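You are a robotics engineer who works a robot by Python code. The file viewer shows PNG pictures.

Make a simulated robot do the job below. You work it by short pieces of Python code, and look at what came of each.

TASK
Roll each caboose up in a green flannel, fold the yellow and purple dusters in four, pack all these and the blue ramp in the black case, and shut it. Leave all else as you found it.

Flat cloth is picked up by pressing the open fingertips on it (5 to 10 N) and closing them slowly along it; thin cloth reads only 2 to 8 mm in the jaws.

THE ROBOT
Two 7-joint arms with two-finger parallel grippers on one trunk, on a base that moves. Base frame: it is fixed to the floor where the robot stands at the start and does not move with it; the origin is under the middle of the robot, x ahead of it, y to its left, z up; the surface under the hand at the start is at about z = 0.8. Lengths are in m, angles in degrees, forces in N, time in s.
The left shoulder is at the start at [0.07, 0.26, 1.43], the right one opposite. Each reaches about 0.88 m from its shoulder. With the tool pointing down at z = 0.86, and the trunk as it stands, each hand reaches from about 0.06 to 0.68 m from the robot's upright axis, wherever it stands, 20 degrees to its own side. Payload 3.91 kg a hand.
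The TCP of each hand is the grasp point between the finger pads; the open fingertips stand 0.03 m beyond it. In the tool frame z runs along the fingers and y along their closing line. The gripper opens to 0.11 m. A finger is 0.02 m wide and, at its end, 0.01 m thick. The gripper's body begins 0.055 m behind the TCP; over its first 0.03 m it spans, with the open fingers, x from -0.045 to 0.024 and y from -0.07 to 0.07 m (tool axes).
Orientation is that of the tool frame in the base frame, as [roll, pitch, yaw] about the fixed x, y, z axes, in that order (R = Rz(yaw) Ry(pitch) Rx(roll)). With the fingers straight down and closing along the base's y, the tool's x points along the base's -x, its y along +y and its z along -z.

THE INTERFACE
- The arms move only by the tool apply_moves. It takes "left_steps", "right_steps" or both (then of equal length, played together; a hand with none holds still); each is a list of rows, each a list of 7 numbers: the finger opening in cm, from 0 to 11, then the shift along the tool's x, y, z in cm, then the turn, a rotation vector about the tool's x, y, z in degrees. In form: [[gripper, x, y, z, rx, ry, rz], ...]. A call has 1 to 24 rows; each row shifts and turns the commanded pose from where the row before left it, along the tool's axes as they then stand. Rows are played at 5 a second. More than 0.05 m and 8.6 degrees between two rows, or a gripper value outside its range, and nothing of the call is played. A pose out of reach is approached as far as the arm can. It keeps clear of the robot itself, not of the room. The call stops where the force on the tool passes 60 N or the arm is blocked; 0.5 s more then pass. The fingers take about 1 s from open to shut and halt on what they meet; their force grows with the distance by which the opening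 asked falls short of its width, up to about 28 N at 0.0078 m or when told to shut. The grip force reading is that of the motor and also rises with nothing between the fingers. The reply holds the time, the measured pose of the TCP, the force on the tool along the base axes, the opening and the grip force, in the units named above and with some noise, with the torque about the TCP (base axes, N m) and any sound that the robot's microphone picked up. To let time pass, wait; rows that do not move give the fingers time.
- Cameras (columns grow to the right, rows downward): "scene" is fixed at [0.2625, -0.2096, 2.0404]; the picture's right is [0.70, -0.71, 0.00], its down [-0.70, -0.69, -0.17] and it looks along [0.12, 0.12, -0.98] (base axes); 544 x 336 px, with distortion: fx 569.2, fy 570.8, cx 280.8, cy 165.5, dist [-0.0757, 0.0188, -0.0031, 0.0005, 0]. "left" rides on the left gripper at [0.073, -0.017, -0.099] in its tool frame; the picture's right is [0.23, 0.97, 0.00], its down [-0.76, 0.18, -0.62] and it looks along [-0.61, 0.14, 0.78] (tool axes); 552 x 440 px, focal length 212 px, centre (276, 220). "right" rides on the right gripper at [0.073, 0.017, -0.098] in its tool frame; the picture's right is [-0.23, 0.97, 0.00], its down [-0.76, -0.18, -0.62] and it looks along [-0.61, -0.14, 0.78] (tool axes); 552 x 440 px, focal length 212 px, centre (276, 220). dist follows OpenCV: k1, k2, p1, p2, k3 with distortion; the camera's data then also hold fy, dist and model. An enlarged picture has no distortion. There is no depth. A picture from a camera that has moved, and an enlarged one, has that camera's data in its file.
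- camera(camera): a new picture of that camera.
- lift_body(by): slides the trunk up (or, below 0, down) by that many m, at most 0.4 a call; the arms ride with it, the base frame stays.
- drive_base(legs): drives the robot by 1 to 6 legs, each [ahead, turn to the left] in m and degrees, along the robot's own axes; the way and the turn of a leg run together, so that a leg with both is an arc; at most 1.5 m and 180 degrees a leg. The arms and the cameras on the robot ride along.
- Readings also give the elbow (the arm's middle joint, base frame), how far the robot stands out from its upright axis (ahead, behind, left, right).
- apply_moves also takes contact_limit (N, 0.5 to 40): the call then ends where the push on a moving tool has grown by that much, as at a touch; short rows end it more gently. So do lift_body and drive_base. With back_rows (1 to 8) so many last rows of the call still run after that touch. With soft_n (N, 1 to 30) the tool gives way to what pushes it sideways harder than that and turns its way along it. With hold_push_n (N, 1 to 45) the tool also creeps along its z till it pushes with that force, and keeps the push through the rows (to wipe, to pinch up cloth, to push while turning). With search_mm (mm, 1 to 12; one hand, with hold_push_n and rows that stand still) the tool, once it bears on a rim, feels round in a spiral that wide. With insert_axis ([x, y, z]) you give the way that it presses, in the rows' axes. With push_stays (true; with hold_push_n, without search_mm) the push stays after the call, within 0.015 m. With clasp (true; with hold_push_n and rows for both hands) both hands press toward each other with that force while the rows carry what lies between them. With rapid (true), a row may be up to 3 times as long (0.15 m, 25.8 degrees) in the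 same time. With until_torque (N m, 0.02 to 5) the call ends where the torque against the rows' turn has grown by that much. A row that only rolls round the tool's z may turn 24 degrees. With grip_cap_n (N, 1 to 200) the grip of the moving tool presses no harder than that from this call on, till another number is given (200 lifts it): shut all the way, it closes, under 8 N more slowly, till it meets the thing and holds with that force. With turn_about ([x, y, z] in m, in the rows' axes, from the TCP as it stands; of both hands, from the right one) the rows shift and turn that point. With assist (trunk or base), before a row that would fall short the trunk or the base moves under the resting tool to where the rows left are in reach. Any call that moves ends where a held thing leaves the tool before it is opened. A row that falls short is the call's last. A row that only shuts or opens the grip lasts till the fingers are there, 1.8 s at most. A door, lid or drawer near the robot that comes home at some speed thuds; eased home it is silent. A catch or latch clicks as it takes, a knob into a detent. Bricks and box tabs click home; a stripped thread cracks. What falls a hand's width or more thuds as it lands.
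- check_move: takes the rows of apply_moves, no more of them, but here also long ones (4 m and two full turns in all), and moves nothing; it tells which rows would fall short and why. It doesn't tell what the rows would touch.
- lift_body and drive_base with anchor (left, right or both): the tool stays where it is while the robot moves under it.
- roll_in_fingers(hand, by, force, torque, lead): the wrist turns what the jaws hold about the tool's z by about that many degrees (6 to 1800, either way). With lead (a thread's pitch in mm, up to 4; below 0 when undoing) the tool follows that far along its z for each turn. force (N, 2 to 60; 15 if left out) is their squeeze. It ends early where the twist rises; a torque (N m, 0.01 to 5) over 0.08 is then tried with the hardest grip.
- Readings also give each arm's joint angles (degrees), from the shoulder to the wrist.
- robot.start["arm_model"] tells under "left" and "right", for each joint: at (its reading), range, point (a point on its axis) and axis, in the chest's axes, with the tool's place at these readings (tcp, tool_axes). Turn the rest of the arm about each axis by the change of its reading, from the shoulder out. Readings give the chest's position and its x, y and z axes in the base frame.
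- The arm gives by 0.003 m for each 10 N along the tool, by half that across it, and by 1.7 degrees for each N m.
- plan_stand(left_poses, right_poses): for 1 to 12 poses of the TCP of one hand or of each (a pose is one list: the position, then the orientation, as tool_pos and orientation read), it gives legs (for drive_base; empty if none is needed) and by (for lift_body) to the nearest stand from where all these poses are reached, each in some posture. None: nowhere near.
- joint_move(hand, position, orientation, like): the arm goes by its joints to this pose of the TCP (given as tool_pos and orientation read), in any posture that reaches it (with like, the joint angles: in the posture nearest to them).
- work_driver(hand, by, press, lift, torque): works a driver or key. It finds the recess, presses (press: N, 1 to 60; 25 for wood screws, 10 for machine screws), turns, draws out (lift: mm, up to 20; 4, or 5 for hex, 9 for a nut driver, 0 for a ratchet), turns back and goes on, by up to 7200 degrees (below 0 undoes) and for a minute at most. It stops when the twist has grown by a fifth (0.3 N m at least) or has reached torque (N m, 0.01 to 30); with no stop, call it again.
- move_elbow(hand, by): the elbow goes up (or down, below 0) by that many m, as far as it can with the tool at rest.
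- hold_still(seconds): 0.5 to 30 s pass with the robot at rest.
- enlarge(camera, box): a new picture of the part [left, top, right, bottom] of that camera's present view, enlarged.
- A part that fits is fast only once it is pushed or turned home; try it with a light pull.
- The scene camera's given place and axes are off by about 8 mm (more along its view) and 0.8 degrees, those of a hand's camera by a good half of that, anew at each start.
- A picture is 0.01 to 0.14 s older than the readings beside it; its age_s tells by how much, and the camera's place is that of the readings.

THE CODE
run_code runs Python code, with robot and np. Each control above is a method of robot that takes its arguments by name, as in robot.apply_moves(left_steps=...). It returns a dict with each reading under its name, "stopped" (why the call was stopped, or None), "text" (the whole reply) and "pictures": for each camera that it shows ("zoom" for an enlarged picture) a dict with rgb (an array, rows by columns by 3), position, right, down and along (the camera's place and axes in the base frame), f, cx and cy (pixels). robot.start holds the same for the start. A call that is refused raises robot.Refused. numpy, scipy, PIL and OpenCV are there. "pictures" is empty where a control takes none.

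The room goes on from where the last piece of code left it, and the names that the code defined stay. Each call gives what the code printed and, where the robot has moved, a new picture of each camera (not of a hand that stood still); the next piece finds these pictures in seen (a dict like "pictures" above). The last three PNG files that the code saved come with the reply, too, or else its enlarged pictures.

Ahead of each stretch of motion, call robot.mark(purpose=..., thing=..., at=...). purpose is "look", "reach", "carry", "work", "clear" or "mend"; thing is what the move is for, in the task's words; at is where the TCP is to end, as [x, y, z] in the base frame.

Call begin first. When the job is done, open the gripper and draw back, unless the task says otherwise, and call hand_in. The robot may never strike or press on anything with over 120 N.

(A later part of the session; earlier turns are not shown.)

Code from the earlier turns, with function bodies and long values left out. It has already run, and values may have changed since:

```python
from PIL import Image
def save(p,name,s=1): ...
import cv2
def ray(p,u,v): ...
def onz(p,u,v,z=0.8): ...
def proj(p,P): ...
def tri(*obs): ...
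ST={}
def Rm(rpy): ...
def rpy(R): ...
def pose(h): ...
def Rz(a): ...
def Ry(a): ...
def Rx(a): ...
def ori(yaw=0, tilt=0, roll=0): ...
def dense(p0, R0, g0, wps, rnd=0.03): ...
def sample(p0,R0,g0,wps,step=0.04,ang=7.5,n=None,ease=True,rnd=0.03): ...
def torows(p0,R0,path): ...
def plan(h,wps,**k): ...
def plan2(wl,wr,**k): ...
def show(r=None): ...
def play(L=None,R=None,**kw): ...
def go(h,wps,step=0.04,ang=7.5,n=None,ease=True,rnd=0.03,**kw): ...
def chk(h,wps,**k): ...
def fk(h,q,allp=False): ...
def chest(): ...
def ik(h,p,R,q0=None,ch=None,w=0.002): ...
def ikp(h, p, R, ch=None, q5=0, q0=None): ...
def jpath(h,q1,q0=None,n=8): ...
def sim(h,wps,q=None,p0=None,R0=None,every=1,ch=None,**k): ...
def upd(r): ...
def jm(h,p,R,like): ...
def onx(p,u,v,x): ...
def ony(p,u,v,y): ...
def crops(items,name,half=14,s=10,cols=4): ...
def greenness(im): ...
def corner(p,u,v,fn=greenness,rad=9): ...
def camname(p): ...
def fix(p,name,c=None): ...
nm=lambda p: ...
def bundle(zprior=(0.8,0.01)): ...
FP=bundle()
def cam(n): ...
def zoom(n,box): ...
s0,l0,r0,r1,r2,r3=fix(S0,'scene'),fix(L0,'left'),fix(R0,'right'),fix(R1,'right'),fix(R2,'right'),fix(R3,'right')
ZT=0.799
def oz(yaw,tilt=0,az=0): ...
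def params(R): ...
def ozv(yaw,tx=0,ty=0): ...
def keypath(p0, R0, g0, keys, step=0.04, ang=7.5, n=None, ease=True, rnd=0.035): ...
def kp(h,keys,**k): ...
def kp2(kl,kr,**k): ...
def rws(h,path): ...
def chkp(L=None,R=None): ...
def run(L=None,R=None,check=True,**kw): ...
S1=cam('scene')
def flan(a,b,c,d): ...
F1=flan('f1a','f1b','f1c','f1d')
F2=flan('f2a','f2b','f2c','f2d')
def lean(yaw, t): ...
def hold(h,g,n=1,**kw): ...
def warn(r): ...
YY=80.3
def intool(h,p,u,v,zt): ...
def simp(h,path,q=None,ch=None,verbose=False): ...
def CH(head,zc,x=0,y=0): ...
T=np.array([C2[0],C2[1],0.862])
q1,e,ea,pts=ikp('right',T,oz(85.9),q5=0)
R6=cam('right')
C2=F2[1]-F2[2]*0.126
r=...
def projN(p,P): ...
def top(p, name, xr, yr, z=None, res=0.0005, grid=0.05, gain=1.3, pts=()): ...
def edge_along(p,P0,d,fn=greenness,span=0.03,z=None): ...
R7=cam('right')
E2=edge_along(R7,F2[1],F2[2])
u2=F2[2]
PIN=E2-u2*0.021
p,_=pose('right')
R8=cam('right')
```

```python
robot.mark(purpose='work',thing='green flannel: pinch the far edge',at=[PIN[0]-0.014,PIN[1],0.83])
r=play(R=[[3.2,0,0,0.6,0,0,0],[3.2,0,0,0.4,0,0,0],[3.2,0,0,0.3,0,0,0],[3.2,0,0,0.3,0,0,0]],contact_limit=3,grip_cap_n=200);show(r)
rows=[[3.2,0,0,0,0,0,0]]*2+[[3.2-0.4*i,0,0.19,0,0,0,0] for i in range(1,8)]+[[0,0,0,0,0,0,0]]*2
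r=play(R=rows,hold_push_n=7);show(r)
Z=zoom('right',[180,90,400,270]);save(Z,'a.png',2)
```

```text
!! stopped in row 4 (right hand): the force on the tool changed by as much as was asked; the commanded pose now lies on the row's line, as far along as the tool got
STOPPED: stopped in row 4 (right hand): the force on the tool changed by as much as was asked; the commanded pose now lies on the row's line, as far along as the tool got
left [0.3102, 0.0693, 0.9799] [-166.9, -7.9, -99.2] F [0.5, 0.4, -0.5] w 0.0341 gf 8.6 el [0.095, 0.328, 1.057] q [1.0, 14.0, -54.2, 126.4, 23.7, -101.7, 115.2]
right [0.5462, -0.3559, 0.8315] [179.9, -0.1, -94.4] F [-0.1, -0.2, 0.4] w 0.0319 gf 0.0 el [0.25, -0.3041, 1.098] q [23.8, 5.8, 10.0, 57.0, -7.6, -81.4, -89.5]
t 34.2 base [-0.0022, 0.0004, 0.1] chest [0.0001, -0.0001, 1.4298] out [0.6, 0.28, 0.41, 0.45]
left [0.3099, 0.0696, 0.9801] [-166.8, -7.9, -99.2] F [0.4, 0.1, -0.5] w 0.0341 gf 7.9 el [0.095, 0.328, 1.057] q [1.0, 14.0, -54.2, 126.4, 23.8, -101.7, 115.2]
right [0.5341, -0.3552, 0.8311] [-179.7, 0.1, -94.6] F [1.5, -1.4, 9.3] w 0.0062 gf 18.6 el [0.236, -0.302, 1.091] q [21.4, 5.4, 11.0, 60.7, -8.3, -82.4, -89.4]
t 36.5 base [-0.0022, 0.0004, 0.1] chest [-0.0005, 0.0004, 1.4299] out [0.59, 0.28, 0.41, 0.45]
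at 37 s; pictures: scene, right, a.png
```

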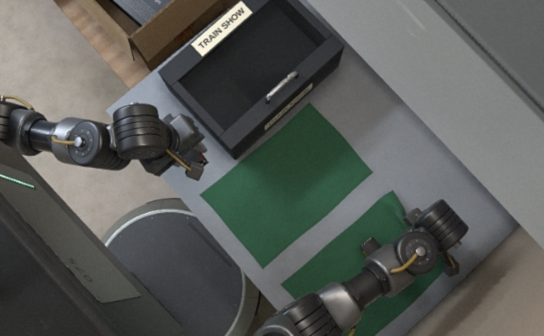

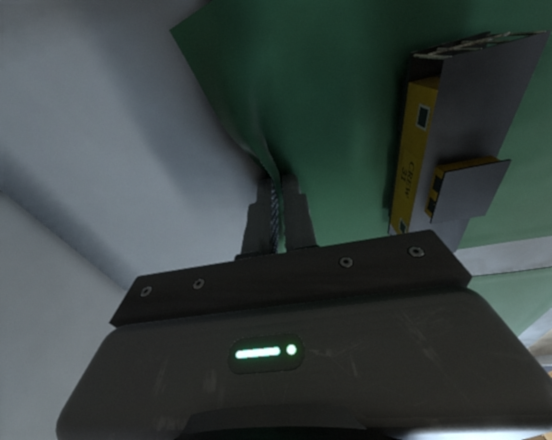

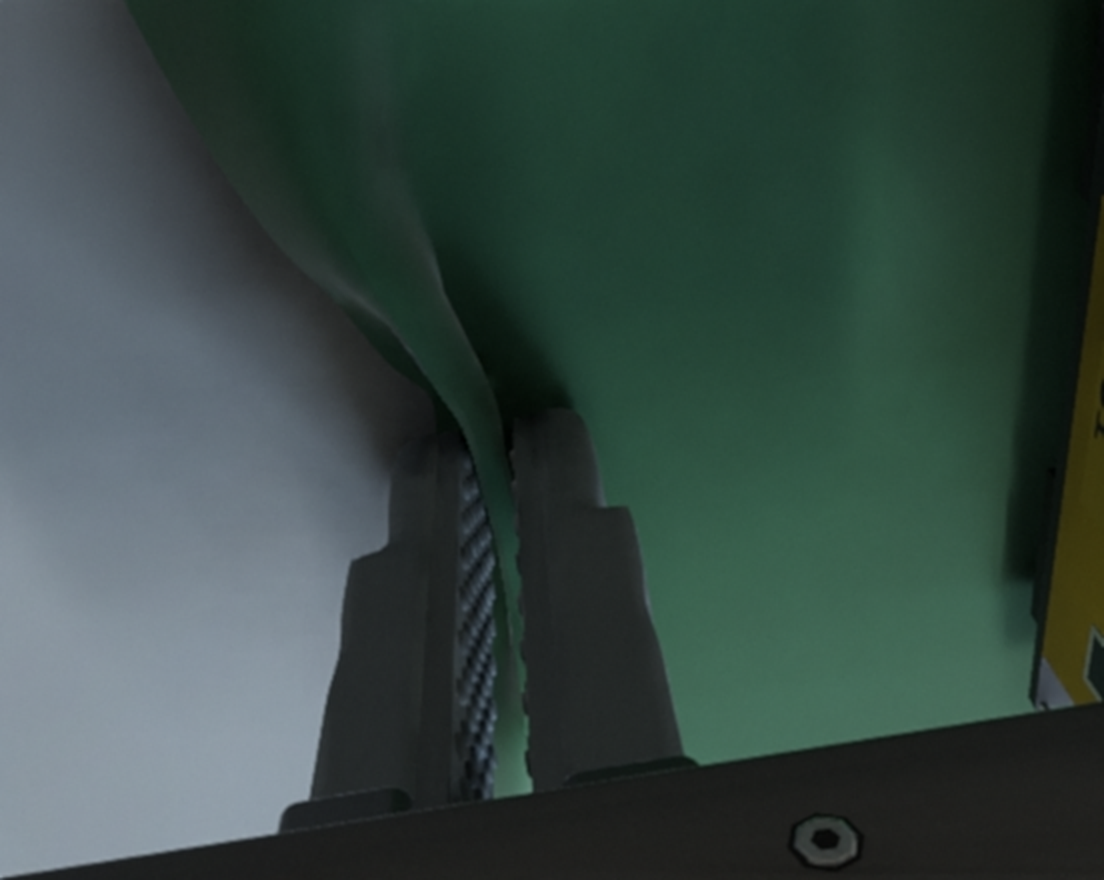

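```python
def tipkey(O,u,s,z,tilt,g,yaw):
    # fingertip at O + s*u, height z; fingers tilted along u
    az=np.arctan2(u[1],u[0]);tx,ty=tilt*np.cos(az),tilt*np.sin(az);R=ozv(yaw,tx,ty)
    Q=np.array([O[0]+s*u[0],O[1]+s*u[1],z]);return (Q-0.03*R[:,2],yaw,tx,ty,g)
CB2=np.array([0.4378,-0.348,ZT])
arc1=[tipkey(CB2,u2,0.017+0.074*np.cos(np.radians(a)),0.803+0.072*np.sin(np.radians(a)),t,0,85.9) for a,t in[(12,0),(30,0),(50,2),(70,7),(88,14)]]
arc2=[tipkey(CB2,u2,s,z,t,0,85.9) for s,z,t in[(0.003,0.872,26),(-0.009,0.862,40),(-0.016,0.853,52)]]
pa=kp('right',arc1,step=0.02,rnd=0.008);q,_,_=simp('right',pa)
pb=keypath(*pa[-1],arc2,step=0.015,ang=6,rnd=0.008);simp('right',pb,q=q,verbose=True);chkp(R=pa+pb)
robot.mark(purpose='work',thing='green flannel: lay the end over the yellow caboose',at=list(arc2[-1][0]))
run(R=pa)
Z=zoom('scene',[290,170,470,330]);save(Z,'a.png',2)
```

```text
right 8 rows; err 0.0 elbow [ 0.11 -0.3   1.05] [ 0.23 -0.25  1.09] j5pt y -0.35 j5 -12.0 -9.0 j6 -95.0 end q [  2.  -3.  21. 101. -12. -89. -95.]
1 [ 0.445 -0.348  0.903] [  0.  -5.  22. 103. -13. -85. -96.] 0.0 el [ 0.1  -0.24  1.05] j5pt [ 0.31 -0.33  1.07]
2 [ 0.434 -0.348  0.9  ] [ -3.  -8.  26. 106. -15. -79. -98.] 0.0 el [ 0.08 -0.22  1.05] j5pt [ 0.29 -0.33  1.06]
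3 [ 0.426 -0.347  0.897] [ -5. -11.  30. 107. -20. -71. -99.] 0.0 el [ 0.06 -0.2   1.05] j5pt [ 0.26 -0.32  1.05]
4 [ 0.418 -0.347  0.892] [ -8. -13.  33. 107. -24. -63. -98.] 0.0 el [ 0.05 -0.19  1.06] j5pt [ 0.24 -0.32  1.04]
5 [ 0.412 -0.346  0.886] [-10. -14.  35. 107. -27. -54. -97.] 0.0 el [ 0.03 -0.19  1.06] j5pt [ 0.22 -0.32  1.03]
6 [ 0.406 -0.346  0.88 ] [-12. -14.  36. 105. -29. -45. -97.] 0.0 el [ 0.01 -0.18  1.06] j5pt [ 0.2  -0.32  1.02]
7 [ 0.401 -0.345  0.874] [-14. -15.  37. 103. -30. -36. -98.] 0.0 el [ 0.   -0.18  1.06] j5pt [ 0.18 -0.32  1.  ]
8 [ 0.398 -0.345  0.871] [-15. -15.  37. 101. -30. -31. -98.] 0.0 el [-0.   -0.18  1.07] j5pt [ 0.17 -0.32  1.  ]
right 8 rows; err 0.0 elbow [-0.   -0.24  1.05] [ 0.1  -0.18  1.07] j5pt y -0.33 j5 -30.0 -13.0 j6 -85.0 end q [-15. -15.  37. 101. -30. -31. -98.]
check: every row is in reach
right 8 rows; err 0.0 elbow [ 0.11 -0.3   1.05] [ 0.23 -0.25  1.09] j5pt y -0.35 j5 -12.0 -9.0 j6 -95.0 end q [  2.  -3.  21. 101. -12. -89. -95.]
check: every row is in reach
left [0.3097, 0.0694, 0.9802] [-166.8, -7.9, -99.2] F [0.0, 0.4, -0.6] w 0.0341 gf 8.1 el [0.095, 0.328, 1.057] q [1.0, 14.0, -54.2, 126.4, 23.8, -101.7, 115.2]
right [0.4484, -0.3487, 0.9017] [-166.3, 0.1, -93.6] F [-0.2, -0.2, 0.0] w 0.006 gf 18.5 el [0.112, -0.248, 1.053] q [2.1, -3.5, 21.7, 101.1, -14.0, -88.7, -94.4]
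t 38.4 base [-0.0022, 0.0004, 0.1] chest [-0.0007, 0.0003, 1.4298] out [0.49, 0.28, 0.41, 0.45]
at 39 s; pictures: scene, right, a.png
```

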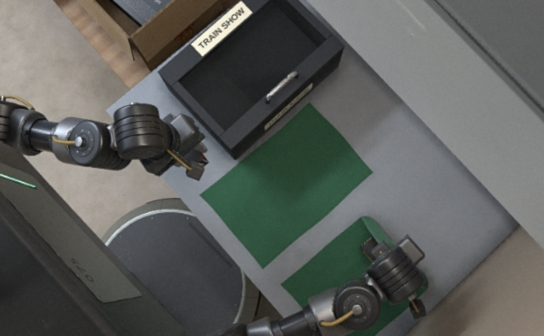

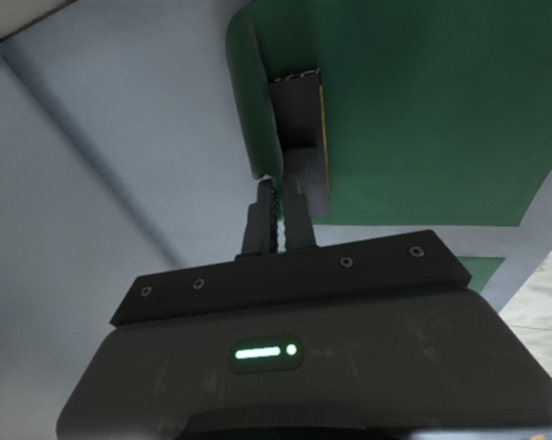

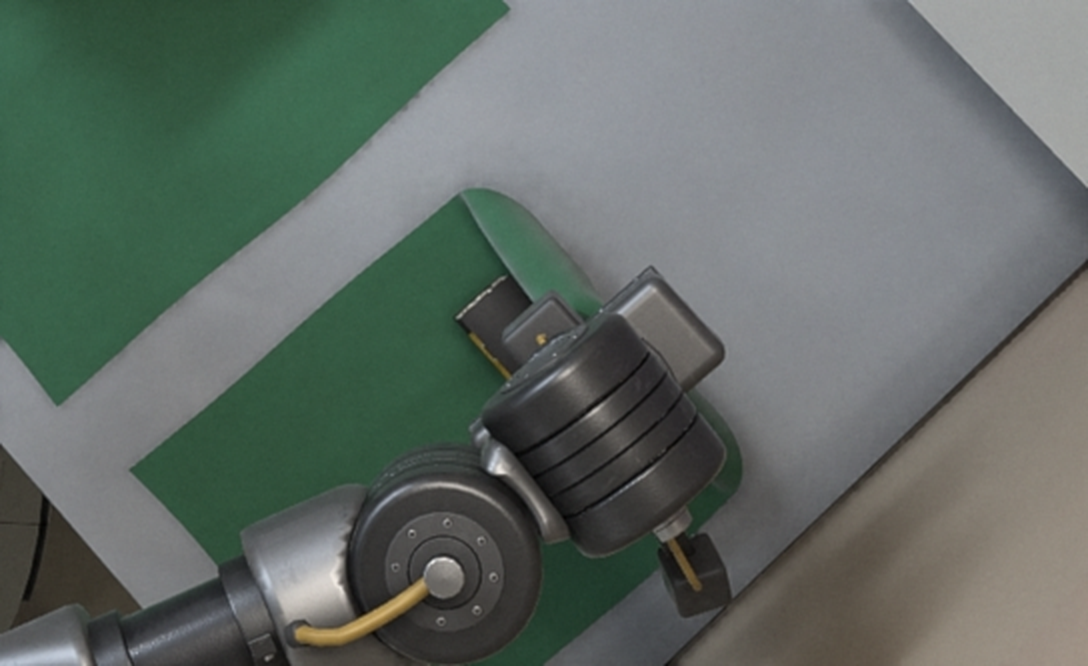

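```python
def bright(p,g=2.0): return np.clip((p['rgb']/255.)**0.75*255*g/1.4,0,255).astype(np.uint8)
Z=zoom('right',[160,0,400,230]);save(bright(Z),'a.png',2)
Z=zoom('scene',[345,200,435,320]);save(bright(Z,1.6),'b.png',2)
```

```text
at 39 s; pictures: a.png, b.png
```

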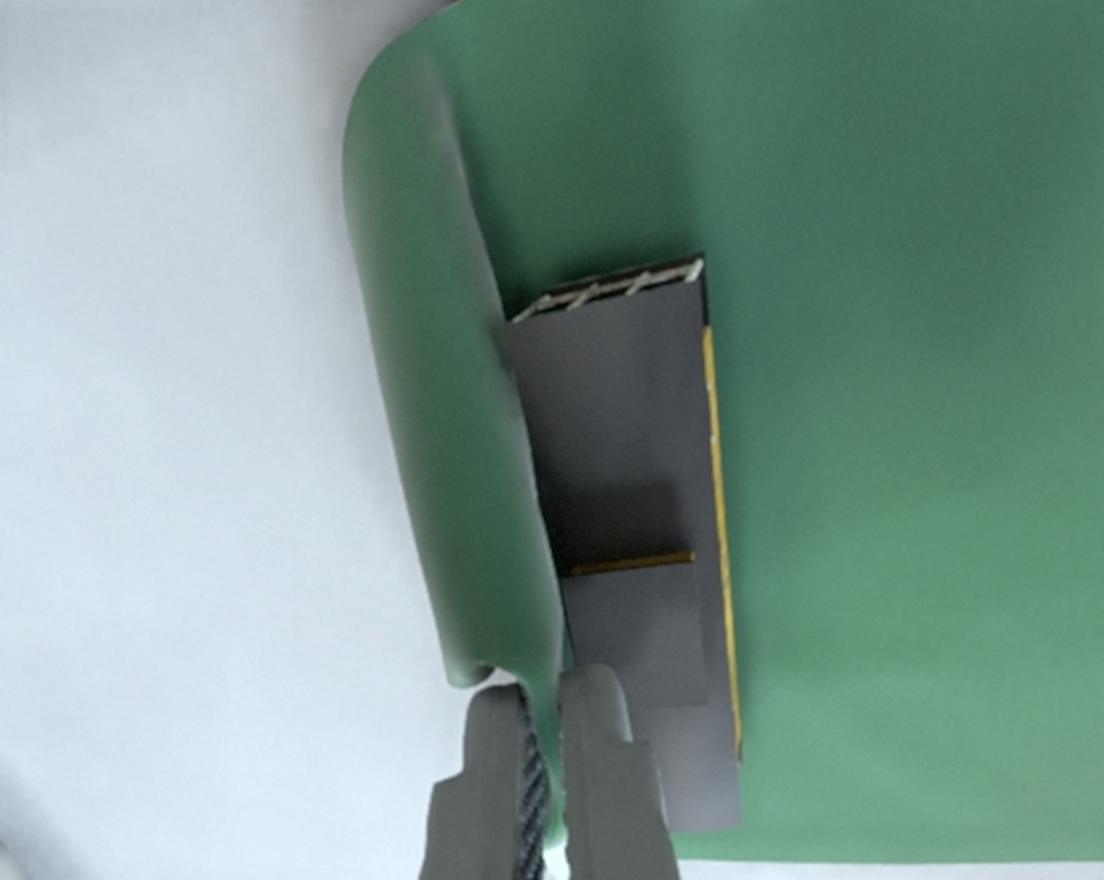

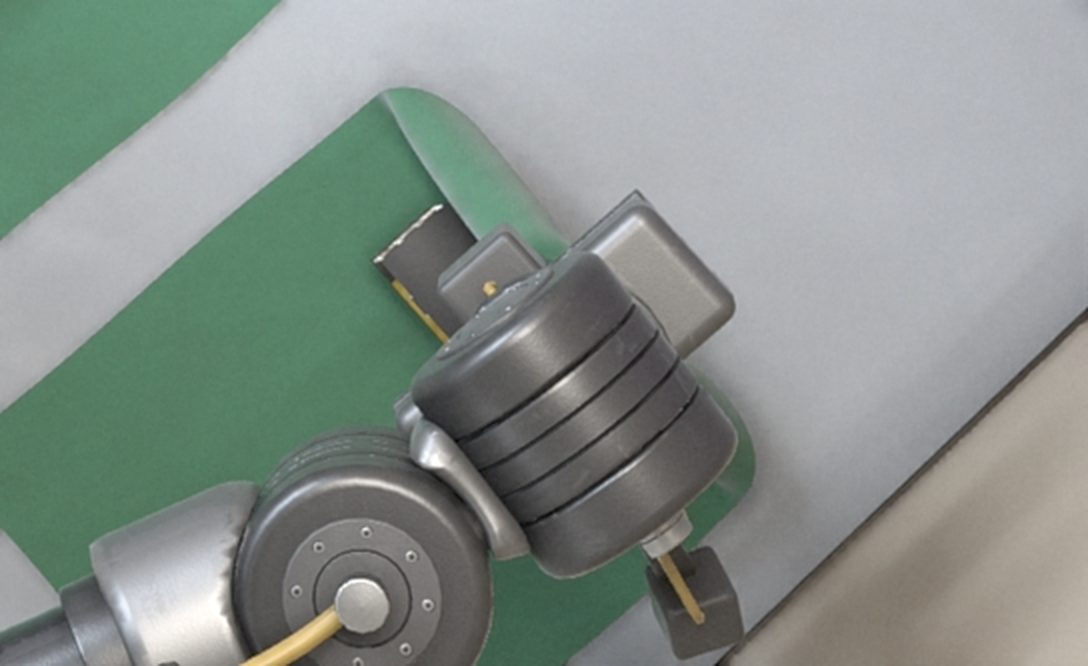

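```python
run(R=kp('right',arc2,step=0.015,ang=7,rnd=0.008))
Z=zoom('right',[130,0,430,260]);save(bright(Z),'a.png',2)
Z=zoom('scene',[320,190,450,320]);save(bright(Z,1.6),'b.png',2)
```

```text
right 7 rows; err 0.0 elbow [-0.   -0.24  1.05] [ 0.1  -0.19  1.06] j5pt y -0.33 j5 -30.0 -15.0 j6 -85.0 end q [-15. -14.  36. 101. -30. -31. -98.]
check: every row is in reach
left [0.3098, 0.0692, 0.9801] [-166.8, -7.9, -99.2] F [0.1, 0.2, -0.5] w 0.0341 gf 8.2 el [0.0941, 0.328, 1.057] q [1.0, 14.0, -54.2, 126.4, 23.8, -101.6, 115.1]
right [0.3981, -0.3445, 0.8726] [-127.6, -0.4, -94.4] F [0.0, -0.1, 3.9] w 0.0024 gf 28.2 el [-0.021, -0.208, 1.065] q [-18.1, -10.2, 29.1, 102.0, -23.7, -29.5, -94.7]
t 41.2 base [-0.0022, 0.0004, 0.1] chest [-0.0005, -0.0002, 1.4302] out [0.43, 0.28, 0.41, 0.44]
at 41 s; pictures: scene, right, a.png, b.png
```

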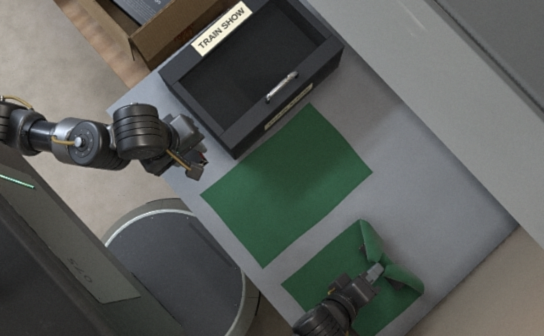

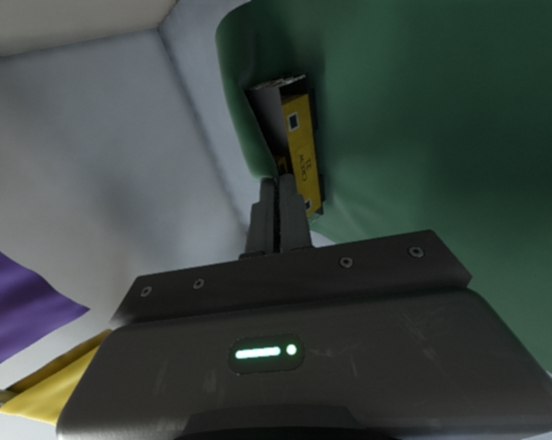

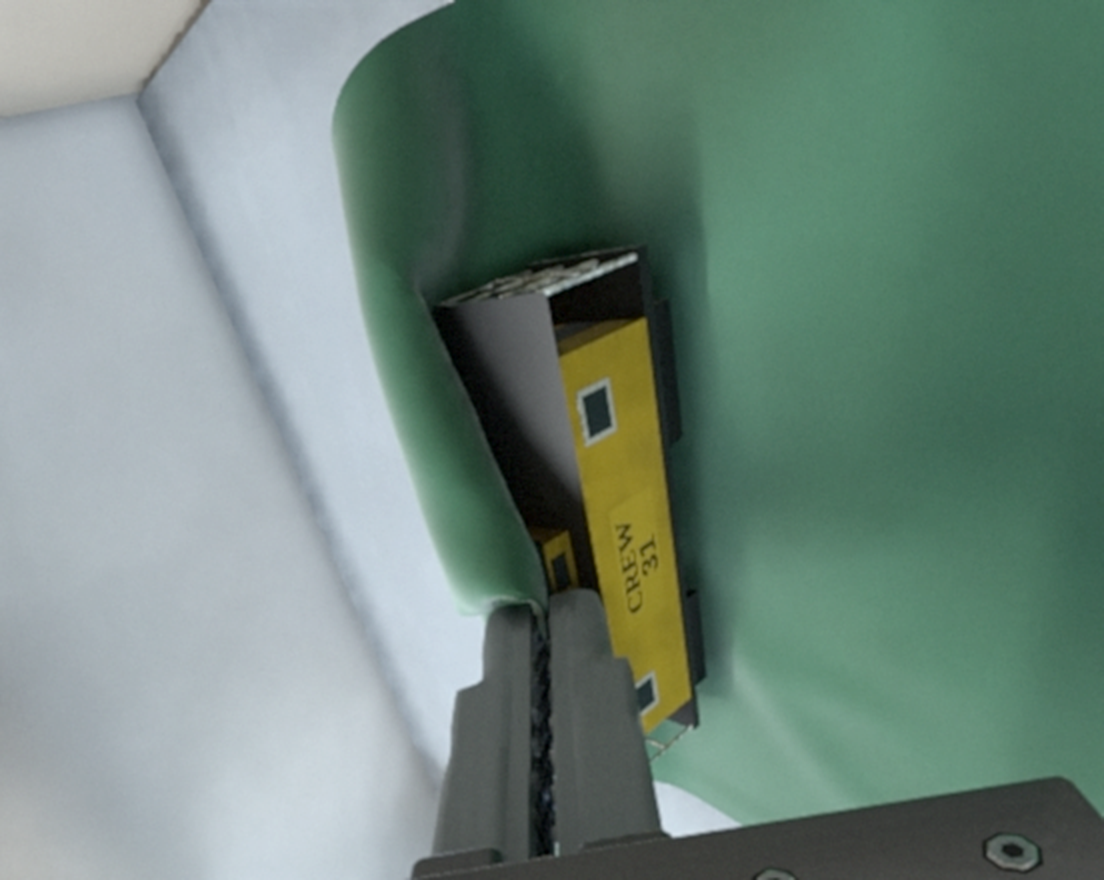

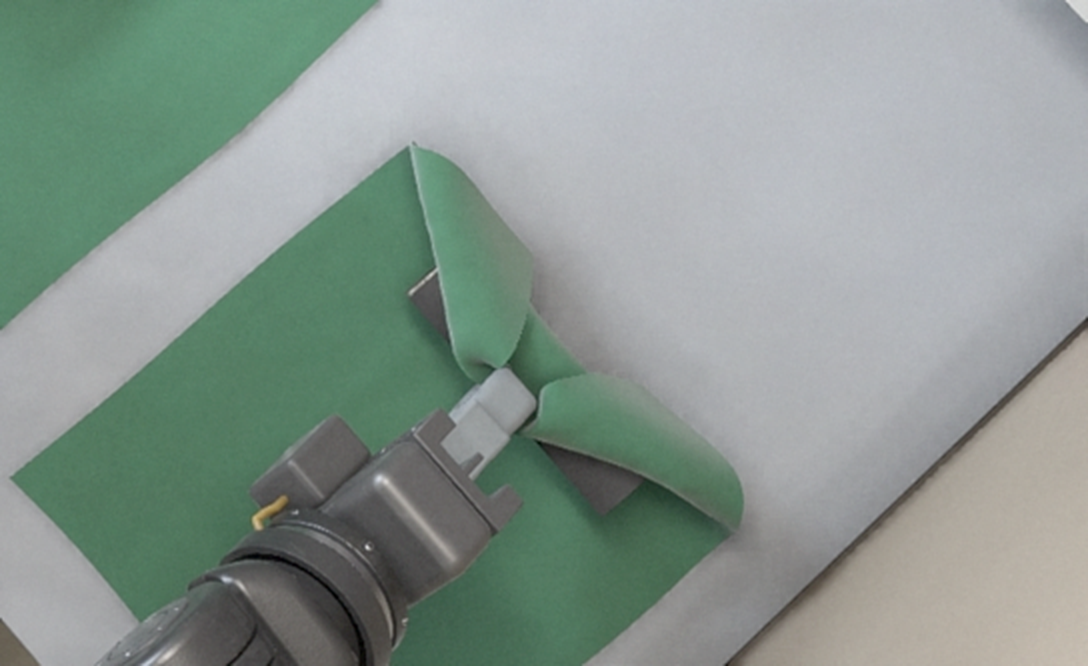

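```python
back=[tipkey(CB2,u2,s,z,t,0,85.9) for s,z,t in[(-0.008,0.866,42),(0.012,0.879,24),(0.045,0.876,8),(0.082,0.85,0),(0.103,0.822,-5),(0.114,0.809,-8)]]
robot.mark(purpose='mend',thing='green flannel: lay the end back flat',at=list(back[-1][0]))
run(R=kp('right',back,step=0.025,ang=8,rnd=0.01))
Z=zoom('right',[100,0,430,260]);save(bright(Z),'a.png',2)
Z=zoom('scene',[330,170,490,320]);save(bright(Z,1.6),'b.png',2)
```

```text
right 11 rows; err 0.0 elbow [-0.01 -0.32  1.05] [ 0.29 -0.21  1.13] j5pt y -0.36 j5 -25.0 -14.0 j6 -94.0 end q [ 32.   8.   8.  44. -14. -84. -83.]
check: every row is in reach
left [0.3101, 0.0693, 0.98] [-166.8, -7.9, -99.2] F [0.1, 0.4, -0.6] w 0.0341 gf 8.6 el [0.095, 0.328, 1.057] q [1.0, 14.0, -54.2, 126.4, 23.8, -101.6, 115.1]
right [0.5558, -0.3567, 0.8359] [171.8, 0.1, -94.2] F [0.1, 0.0, 0.5] w 0.0024 gf 27.3 el [0.296, -0.32, 1.131] q [32.4, 8.4, 7.8, 42.4, -16.6, -83.5, -80.7]
t 43.9 base [-0.0022, 0.0004, 0.1] chest [-0.0002, 0.0, 1.4301] out [0.63, 0.28, 0.41, 0.46]
at 44 s; pictures: scene, right, a.png, b.png
```

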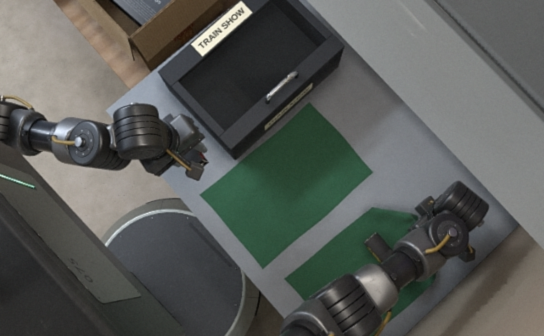

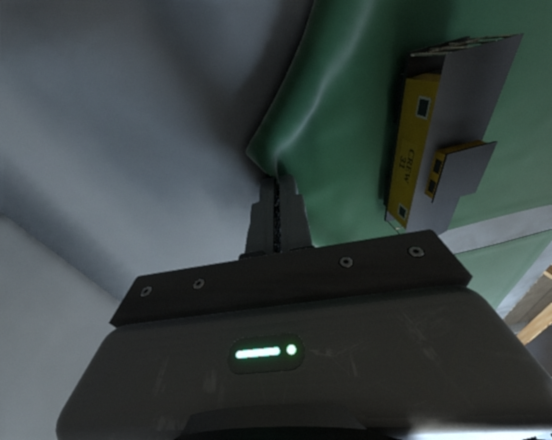

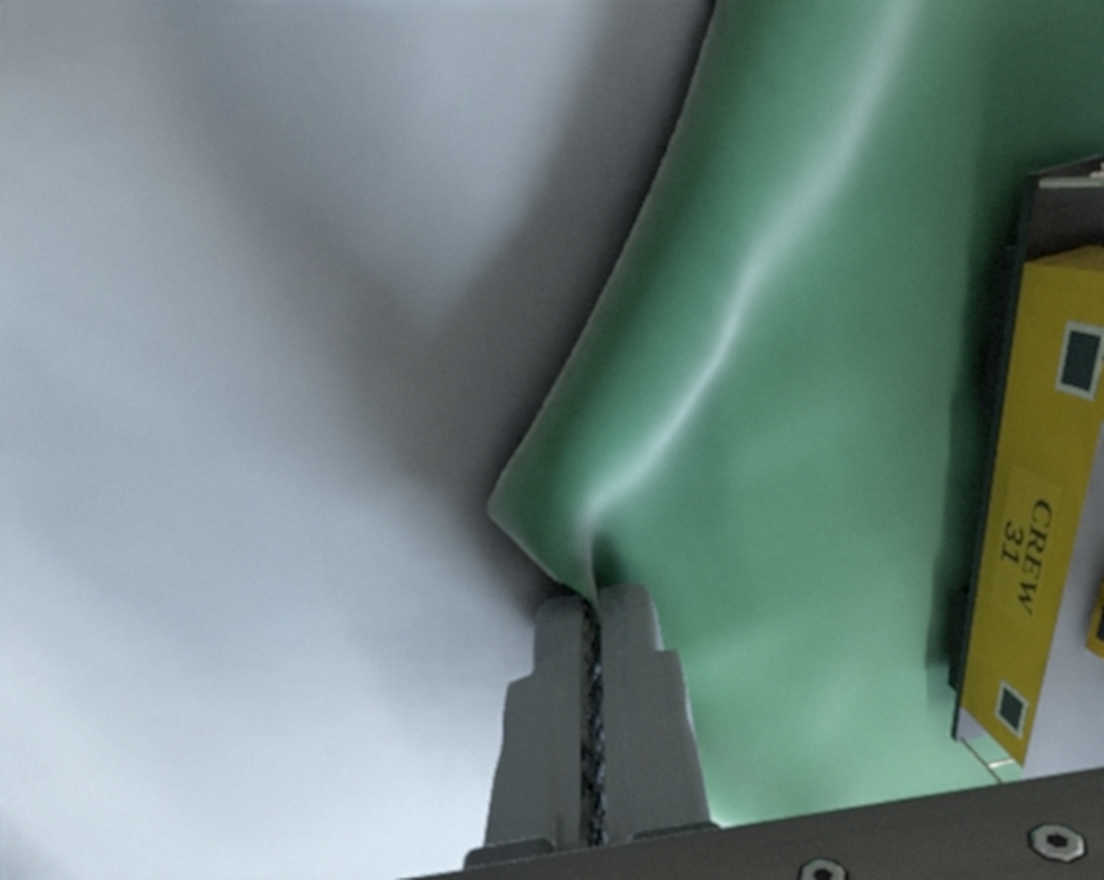

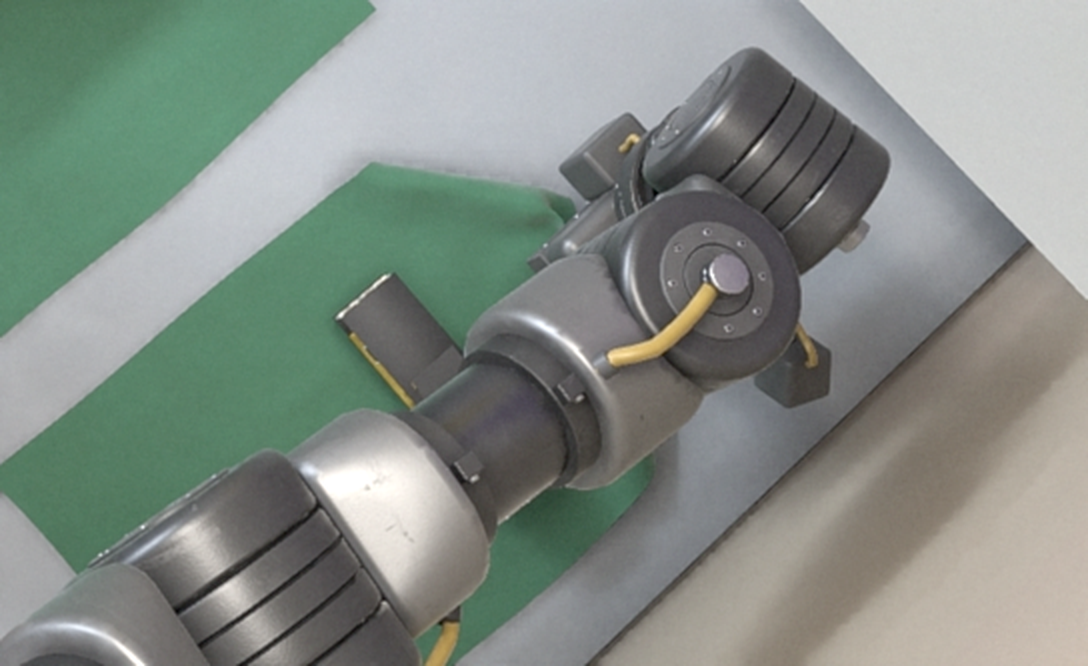

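```python
robot.mark(purpose='clear',thing='green flannel',at=[0.52,-0.335,0.89])
hold('right',2.6,1)
p,_=pose('right')
run(R=kp('right',[([p[0]-0.004,p[1],0.865],85.9,-4,0,2.6),([0.52,-0.335,0.895],85.9,0,0,2.6)],step=0.03,rnd=0.02))
robot.mark(purpose='carry',thing='red caboose',at=[0.318,-0.013,0.98])
r=upd(robot.drive_base(legs=[[0,-15]],anchor='right'));show(r)
S2=cam('scene');L3=cam('left');R9=cam('right')
top(S2,'a.png',(0.2,0.76),(-0.52,0.3),res=0.0008)
ZC=zoom('scene',[150,0,360,170]);save(bright(ZC,1.8),'b.png',2)
save(bright(L3,1.5),'c.png',2)
```

```text
right 4 rows; err 0.0 elbow [ 0.22 -0.32  1.08] [ 0.28 -0.28  1.12] j5pt y -0.37 j5 -21.0 -18.0 j6 -97.0 end q [ 18.   2.  15.  78. -21. -97. -80.]
check: every row is in reach
left [0.3103, 0.0693, 0.9799] [-166.9, -7.9, -99.2] F [0.5, 0.6, -0.9] w 0.0341 gf 8.7 el [0.094, 0.328, 1.057] q [1.0, 14.0, -54.2, 126.4, 23.8, -101.6, 115.1]
right [0.5199, -0.3355, 0.8953] [179.8, 0.2, -93.8] F [-0.1, -0.1, 0.3] w 0.0264 gf 0.1 el [0.219, -0.283, 1.082] q [18.6, 2.2, 15.8, 77.8, -23.0, -97.1, -79.0]
t 46.0 base [-0.0022, 0.0004, 0.1] chest [0.0003, -0.0001, 1.4301] out [0.58, 0.28, 0.41, 0.44]
left [0.3175, -0.0155, 0.9798] [-166.9, -8.1, -114.7] F [0.4, 0.0, -0.5] w 0.0341 gf 8.4 el [0.176, 0.29, 1.057] q [0.7, 13.8, -53.9, 126.4, 23.9, -101.6, 114.5]
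right [0.5179, -0.3383, 0.8958] [179.7, -0.3, -94.5] F [0.0, -0.1, -0.2] w 0.0264 gf 0.2 el [0.215, -0.311, 1.121] q [30.7, -2.2, -4.6, 58.5, -21.5, -89.5, -74.2]
t 49.1 base [0.0008, -0.0005, -15.4] chest [0.0004, 0.0004, 1.4301] out [0.65, 0.28, 0.4, 0.32]
at 49 s; pictures: scene, right, left, a.png, b.png, c.png
```

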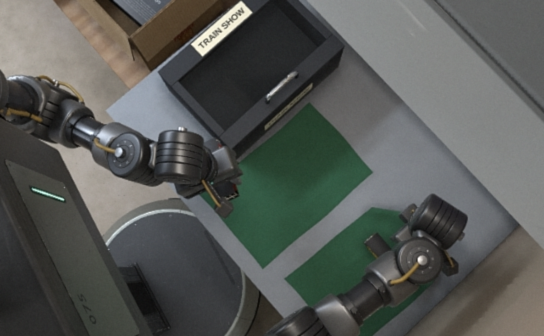

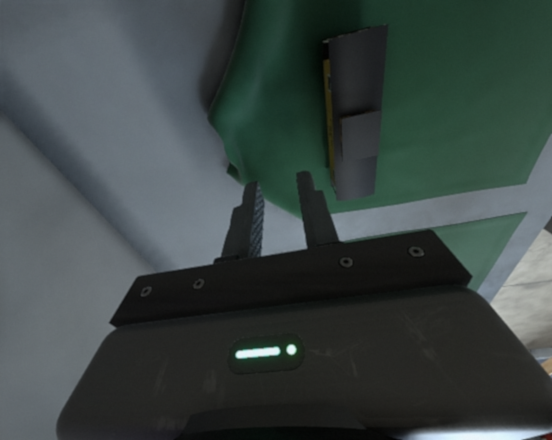

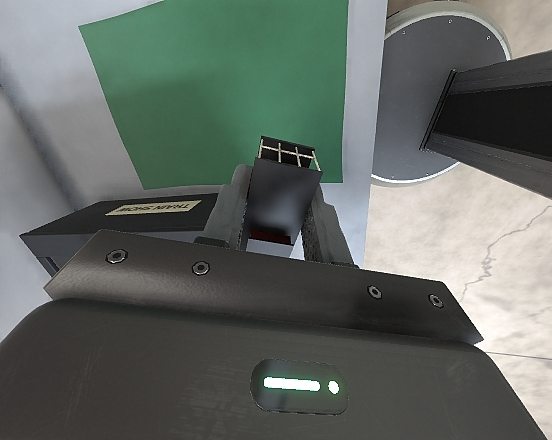

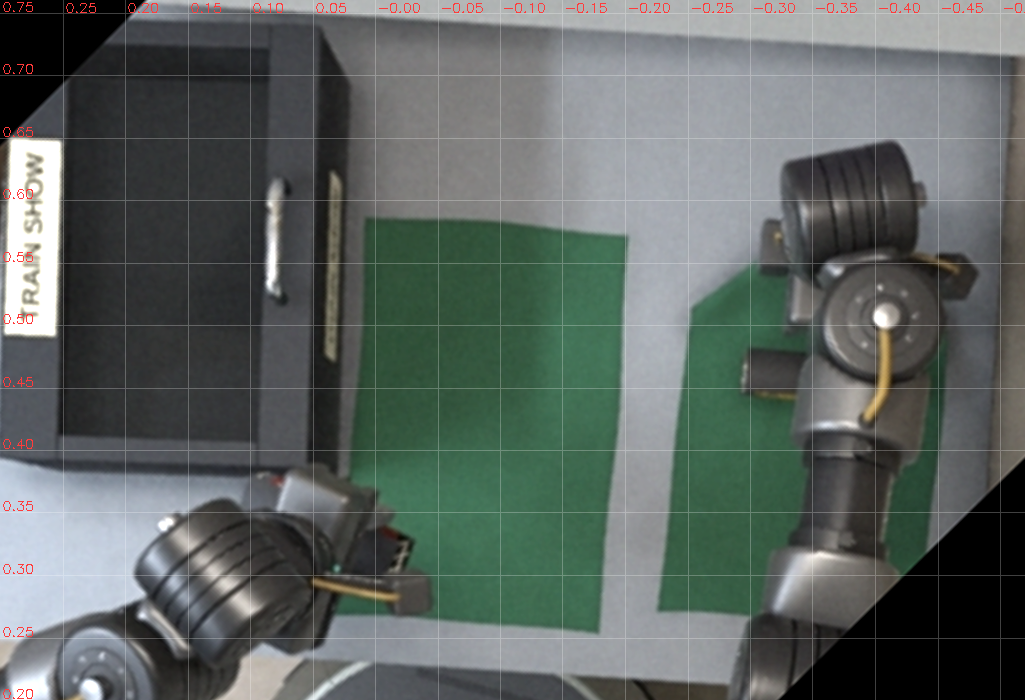

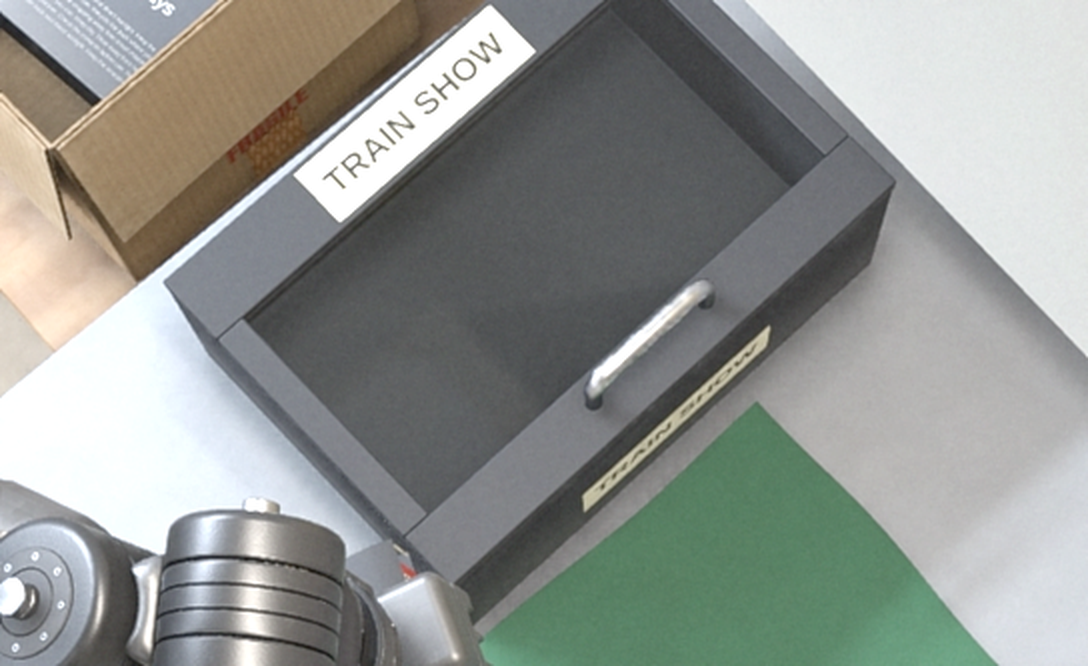

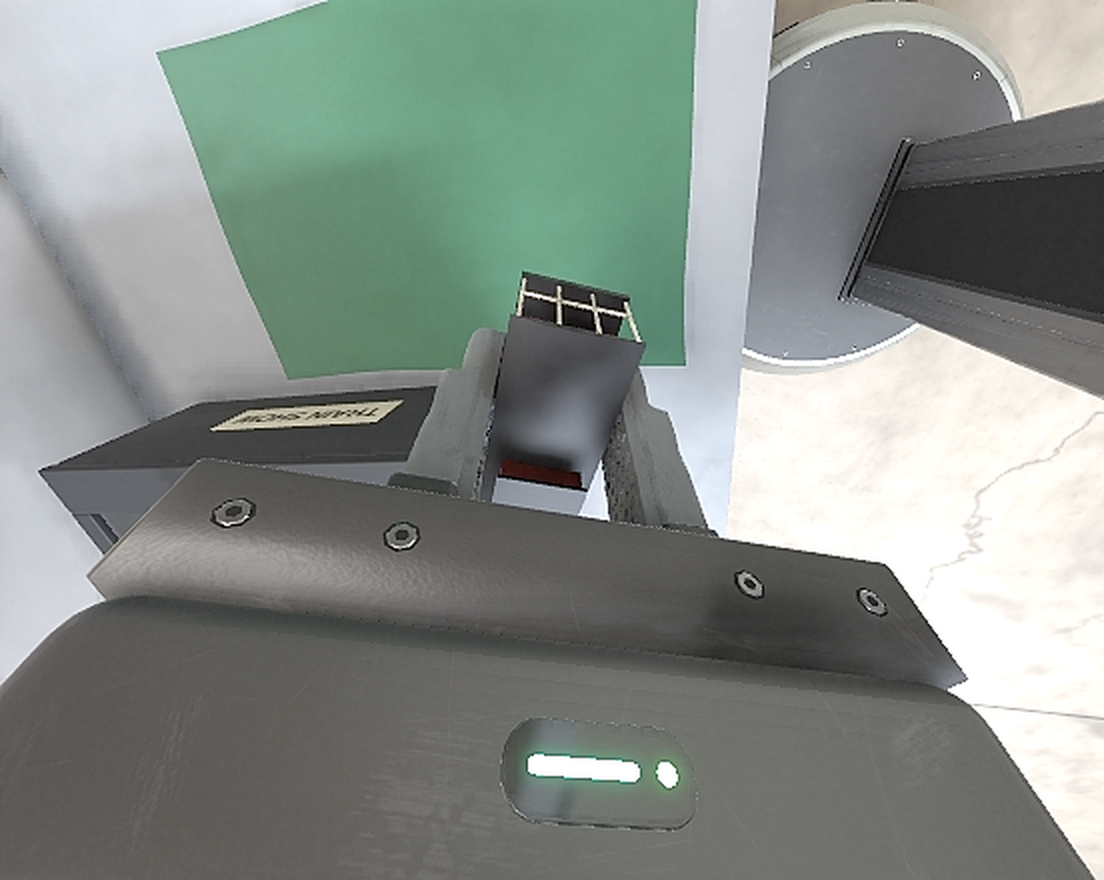

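```python
for n,(u,v) in dict(f1c=(79,26),f1b=(143,189.5),f1a=(342.5,182.5)).items(): print(n,onz(L3,*corner(L3,u,v),ZT),FP[n])
print('R f1d',onz(R9,*corner(R9,526,212),ZT),FP['f1d'])
print('far top',tri((ZC,895/2,183/2),(L3,39/2,470/2),(l0,251,213)))
print('far bottom',tri((ZC,871/2,266/2),(L3,198/2,403/2)),onz(ZC,871/2,266/2,ZT))
print('label corners',tri((ZC,296/2,178/2),(l0,491,64)),tri((ZC,491/2,6/2),(l0,425.5,196)),tri((ZC,535/2,50/2),(l0,400,191)))
print('handle feet',tri((ZC,593/2,402/2),(l0,313,47)),tri((ZC,706/2,301/2),(l0,288,139)))
for u,v in[(165,283),(218,338),(243,318),(408,535),(428,515),(848,137),(895,183)]:print(u,v,onz(ZC,u/2,v/2,0.9))
```

```text
f1c [ 0.5733 -0.2023  0.799 ] [ 0.5707 -0.202   0.7983]
f1b [0.5859 0.0077 0.799 ] [0.5848 0.0079 0.7983]
f1a [0.2692 0.0311 0.799 ] [0.2689 0.031  0.7983]
R f1d [ 0.2543 -0.1781  0.799 ] [ 0.2554 -0.1787  0.7983]
far top (array([0.6949, 0.0203, 0.914 ]), [0.001, 0.0008, 0.0004])
far bottom (array([0.6918, 0.0185, 0.7989]), [0.0015, 0.0015]) [0.6918 0.017  0.799 ]
label corners (array([0.4715, 0.2547, 0.8748]), [0.0099, 0.0099]) (array([0.609 , 0.2387, 0.9254]), [0.0017, 0.0017]) (array([0.6108, 0.2061, 0.9199]), [0.0005, 0.0005])
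handle feet (array([0.4958, 0.0465, 0.918 ]), [0.0002, 0.0002]) (array([0.5814, 0.0468, 0.9045]), [0.0013, 0.0013])
165 283 [0.3849 0.2582 0.9   ]
218 338 [0.384  0.2159 0.9   ]
243 318 [0.4009 0.2146 0.9   ]
408 535 [0.3806 0.0677 0.9   ]
428 515 [0.3954 0.068  0.9   ]
848 137 [0.7015 0.0582 0.9   ]
895 183 [0.7005 0.0221 0.9   ]
at 49 s; pictures: none, as the robot has not moved
```

```python
u1=F1[2];v1=np.array([-u1[1],u1[0],0]);C1=F1[1]-u1*0.126
T=C1-v1*0.032
robot.mark(purpose='carry',thing='red caboose',at=[T[0],T[1],0.838])
run(L=kp('left',[([0.36,-0.085,0.955],74,8,-7,0),([T[0]-0.008,T[1],0.885],85.8,0,0,0),([T[0],T[1],0.847],85.8,0,0,0)],step=0.035))
L4=cam('left')
print(intool('left',L4,255,158,0.002))
r=play(L=[[0,0,0,0.5,0,0,0],[0,0,0,0.4,0,0,0],[0,0,0,0.3,0,0,0],[0,0,0,0.3,0,0,0]],contact_limit=2.5);show(r)
```

```text
left 8 rows; err 0.0 elbow [0.19 0.1  1.06] [0.24 0.27 1.09] j5pt y -0.08 j5 21.0 25.0 j6 -103.0 end q [ 17. -14. -33.  64.  21. -86. 115.]
check: left hand would fall short: row 6, 7, 8 (row 6: the arm would meet the robot's body; short by 0.018 m and 2.0 degrees; another posture of the arm reaches the last pose; with assist the robot looks for a place from which the rows are in reach)
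Traceback (most recent call last):
  File "code40", line 5, in <module>
    run(L=kp('left',[([0.36,-0.085,0.955],74,8,-7,0),([T[0]-0.008,T[1],0.885],85.8,0,0,0),([T[0],T[1],0.847],85.8,0,0,0)],step=0.035))
    ~~~^^^^^^^^^^^^^^^^^^^^^^^^^^^^^^^^^^^^^^^^^^^^^^^^^^^^^^^^^^^^^^^^^^^^^^^^^^^^^^^^^^^^^^^^^^^^^^^^^^^^^^^^^^^^^^^^^^^^^^^^^^^^^^^
  File "code17", line 61, in run
    if not ok:raise RuntimeError('not moved')
              ^^^^^^^^^^^^^^^^^^^^^^^^^^^^^^^
RuntimeError: not moved
at 49 s; pictures: scene
```

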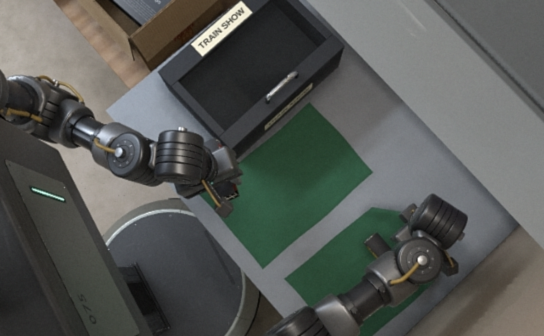

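```python
for q5 in(20,40,55,70):
    q,e,ea,pts=ikp('left',[T[0],T[1],0.84],oz(85.8),q5=q5,q0=ST['left_joint angles']);print(q5,q.round(),round(e,4),pts[3].round(3),pts[4].round(3))
for y in(-0.09,-0.10,-0.11):
    print(y);chkp(L=kp('left',[([0.36,-0.085,0.955],74,8,-7,0),([T[0]-0.008,y,0.885],85.8,0,0,0),([T[0],y,0.84],85.8,0,0,0)],step=0.035))
print('lean back');chkp(L=kp('left',[([0.36,-0.085,0.955],74,8,0,0),([T[0]-0.008,T[1],0.885],85.8,0,6,0),([T[0],T[1],0.84],85.8,0,3,0)],step=0.035))
```

```text
20 [ 17. -14. -32.  62.  20. -84. 116.] 0.0 [0.238 0.095 1.091] [ 0.383 -0.081  1.038]
40 [ 18. -18. -30.  58.  40. -81.  96.] 0.0 [0.232 0.07  1.101] [ 0.374 -0.107  1.042]
55 [ 19. -23. -24.  54.  54. -75.  79.] 0.0 [0.229 0.042 1.115] [ 0.375 -0.129  1.05 ]
70 [ 19. -23. -24.  54.  54. -75.  79.] 0.0 [0.229 0.042 1.115] [ 0.375 -0.129  1.05 ]
-0.09
check: every row is in reach
-0.1
check: left hand would fall short: row 6, 7, 8 (row 6: the arm would meet the robot's body; short by 0.008 m and 1.0 degrees; another posture of the arm reaches the last pose; with assist the robot looks for a place from which the rows are in reach)
-0.11
check: left hand would fall short: row 6, 7, 8 (row 6: the arm would meet the robot's body; short by 0.017 m and 2.0 degrees; another posture of the arm reaches the last pose; with assist the robot looks for a place from which the rows are in reach)
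lean back
check: left hand would fall short: row 6, 7, 8 (row 6: the arm would meet the robot's body; short by 0.021 m and 2.0 degrees; another posture of the arm reaches the last pose; with assist the robot looks for a place from which the rows are in reach)
at 49 s; pictures: scene
```

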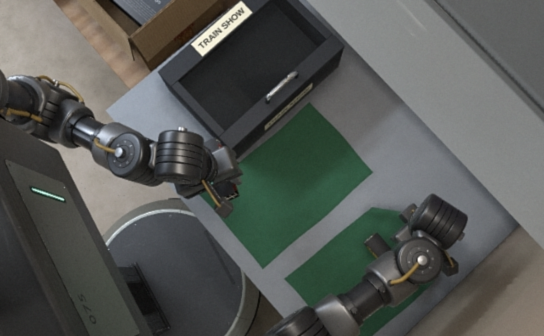

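```python
TT=np.array([T[0],T[1],0.862])
for q5 in(0,-10,-20):
    q,e,ea,pts=ikp('left',TT,oz(85.8),q5=q5,q0=ST['left_joint angles']);print(q5,q.round(),round(e,4),pts[3].round(3),pts[4].round(3))
q1=ikp('left',TT,oz(85.8),q5=-8,q0=ST['left_joint angles'])[0]
c,C=chest();q0=np.array(ST['left_joint angles'])
for t in np.linspace(0,1,9):
    a,B=fk('left',q0+(q1-q0)*t);a=C@a+c;B=C@B
    print(round(t,2),a.round(3),'caboose end',(a+B@[-0.09,-0.018,0.037]).round(3),'body',(a+B@[-0.024,-0.07,-0.055]).round(3))
```

```text
0 [ 18. -11. -31.  69.   0. -89. 134.] 0.0 [0.245 0.112 1.087] [ 0.398 -0.062  1.053]
-10 [ 18. -11. -30.  68. -10. -89. 143.] 0.0 [0.249 0.114 1.087] [ 0.407 -0.055  1.053]
-20 [ 19. -10. -28.  68. -20. -89. 151.] 0.0 [0.255 0.116 1.089] [ 0.418 -0.049  1.053]
0.0 [ 0.317 -0.016  0.98 ] caboose end [0.376 0.05  0.936] body [ 0.382 -0.008  1.045]
0.12 [ 0.347 -0.029  0.963] caboose end [0.403 0.042 0.922] body [ 0.41  -0.021  1.029]
0.25 [ 0.375 -0.041  0.946] caboose end [0.426 0.034 0.908] body [ 0.437 -0.032  1.013]
0.38 [ 0.4   -0.053  0.93 ] caboose end [0.446 0.026 0.894] body [ 0.462 -0.042  0.997]
0.5 [ 0.42  -0.065  0.915] caboose end [0.462 0.018 0.88 ] body [ 0.483 -0.052  0.981]
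0.62 [ 0.436 -0.076  0.901] caboose end [0.473 0.008 0.866] body [ 0.5   -0.063  0.965]
0.75 [ 0.446 -0.089  0.887] caboose end [ 0.479 -0.003  0.852] body [ 0.512 -0.074  0.949]
0.88 [ 0.451 -0.104  0.874] caboose end [ 0.48  -0.016  0.838] body [ 0.52  -0.086  0.933]
1.0 [ 0.45  -0.12   0.862] caboose end [ 0.474 -0.031  0.825] body [ 0.521 -0.101  0.917]
at 49 s; pictures: none, as the robot has not moved
```

```python
robot.mark(purpose='carry',thing='red caboose',at=[T[0],T[1],0.838])
run(L=kp('left',[([0.365,-0.082,0.945],78,6,-5,0)],step=0.035))
TT=np.array([T[0],T[1],0.85])
q1=ikp('left',TT,oz(85.8),q5=-12,q0=ST['left_joint angles'])[0]
c,C=chest();q0=np.array(ST['left_joint angles']);m=-1
for t in np.linspace(0,1,9):
    a,B=fk('left',q0+(q1-q0)*t);a=C@a+c;B=C@B;e=a+B@[-0.09,-0.018,0.037];m=max(m,e[1]);print(a.round(3),e.round(3))
assert m<0.015
r=jm('left',TT,oz(85.8),q1);show(r)
L4=cam('left');print(intool('left',L4,255,158,0.002))
```

```text
left 4 rows; err 0.0 elbow [0.18 0.2  1.06] [0.22 0.27 1.06] j5pt y -0.01 j5 24.0 26.0 j6 -103.0 end q [  10.    2.  -53.  105.   26. -103.  122.]
check: every row is in reach
left [0.3649, -0.0826, 0.9447] [-173.1, -3.4, -102.4] F [0.2, -0.1, -0.6] w 0.0341 gf 8.5 el [0.216, 0.201, 1.06] q [10.1, 2.3, -53.5, 104.7, 25.0, -103.4, 122.5]
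right [0.5181, -0.3382, 0.8954] [179.7, -0.2, -94.5] F [0.0, -0.1, -0.1] w 0.0264 gf 0.1 el [0.215, -0.311, 1.121] q [30.8, -2.2, -4.6, 58.4, -21.5, -89.5, -74.2]
t 50.3 base [0.0008, -0.0005, -15.4] chest [0.0003, -0.0002, 1.4301] out [0.65, 0.28, 0.33, 0.32]
[ 0.364 -0.083  0.945] [ 0.405 -0.002  0.905]
[ 0.386 -0.087  0.934] [ 0.425 -0.004  0.897]
[ 0.405 -0.091  0.923] [ 0.442 -0.006  0.888]
[ 0.421 -0.095  0.911] [ 0.456 -0.009  0.878]
[ 0.434 -0.099  0.899] [ 0.467 -0.011  0.866]
[ 0.443 -0.103  0.887] [ 0.474 -0.015  0.854]
[ 0.449 -0.107  0.874] [ 0.478 -0.019  0.841]
[ 0.451 -0.113  0.862] [ 0.478 -0.024  0.827]
[ 0.45 -0.12  0.85] [ 0.474 -0.031  0.813]
Traceback (most recent call last):
  File "code43", line 10, in <module>
    r=jm('left',TT,oz(85.8),q1);show(r)
  File "code10", line 10, in jm
    return upd(robot.joint_move(hand=h,position=[float(x) for x in p],orientation=[float(x) for x in rpy(R)],like=[float(x) for x in like]))
               ~~~~~~~~~~~~~~~~^^^^^^^^^^^^^^^^^^^^^^^^^^^^^^^^^^^^^^^^^^^^^^^^^^^^^^^^^^^^^^^^^^^^^^^^^^^^^^^^^^^^^^^^^^^^^^^^^^^^^^^^^^^^
Refused: it found no way there; nothing moved
at 50 s; pictures: scene, left
```

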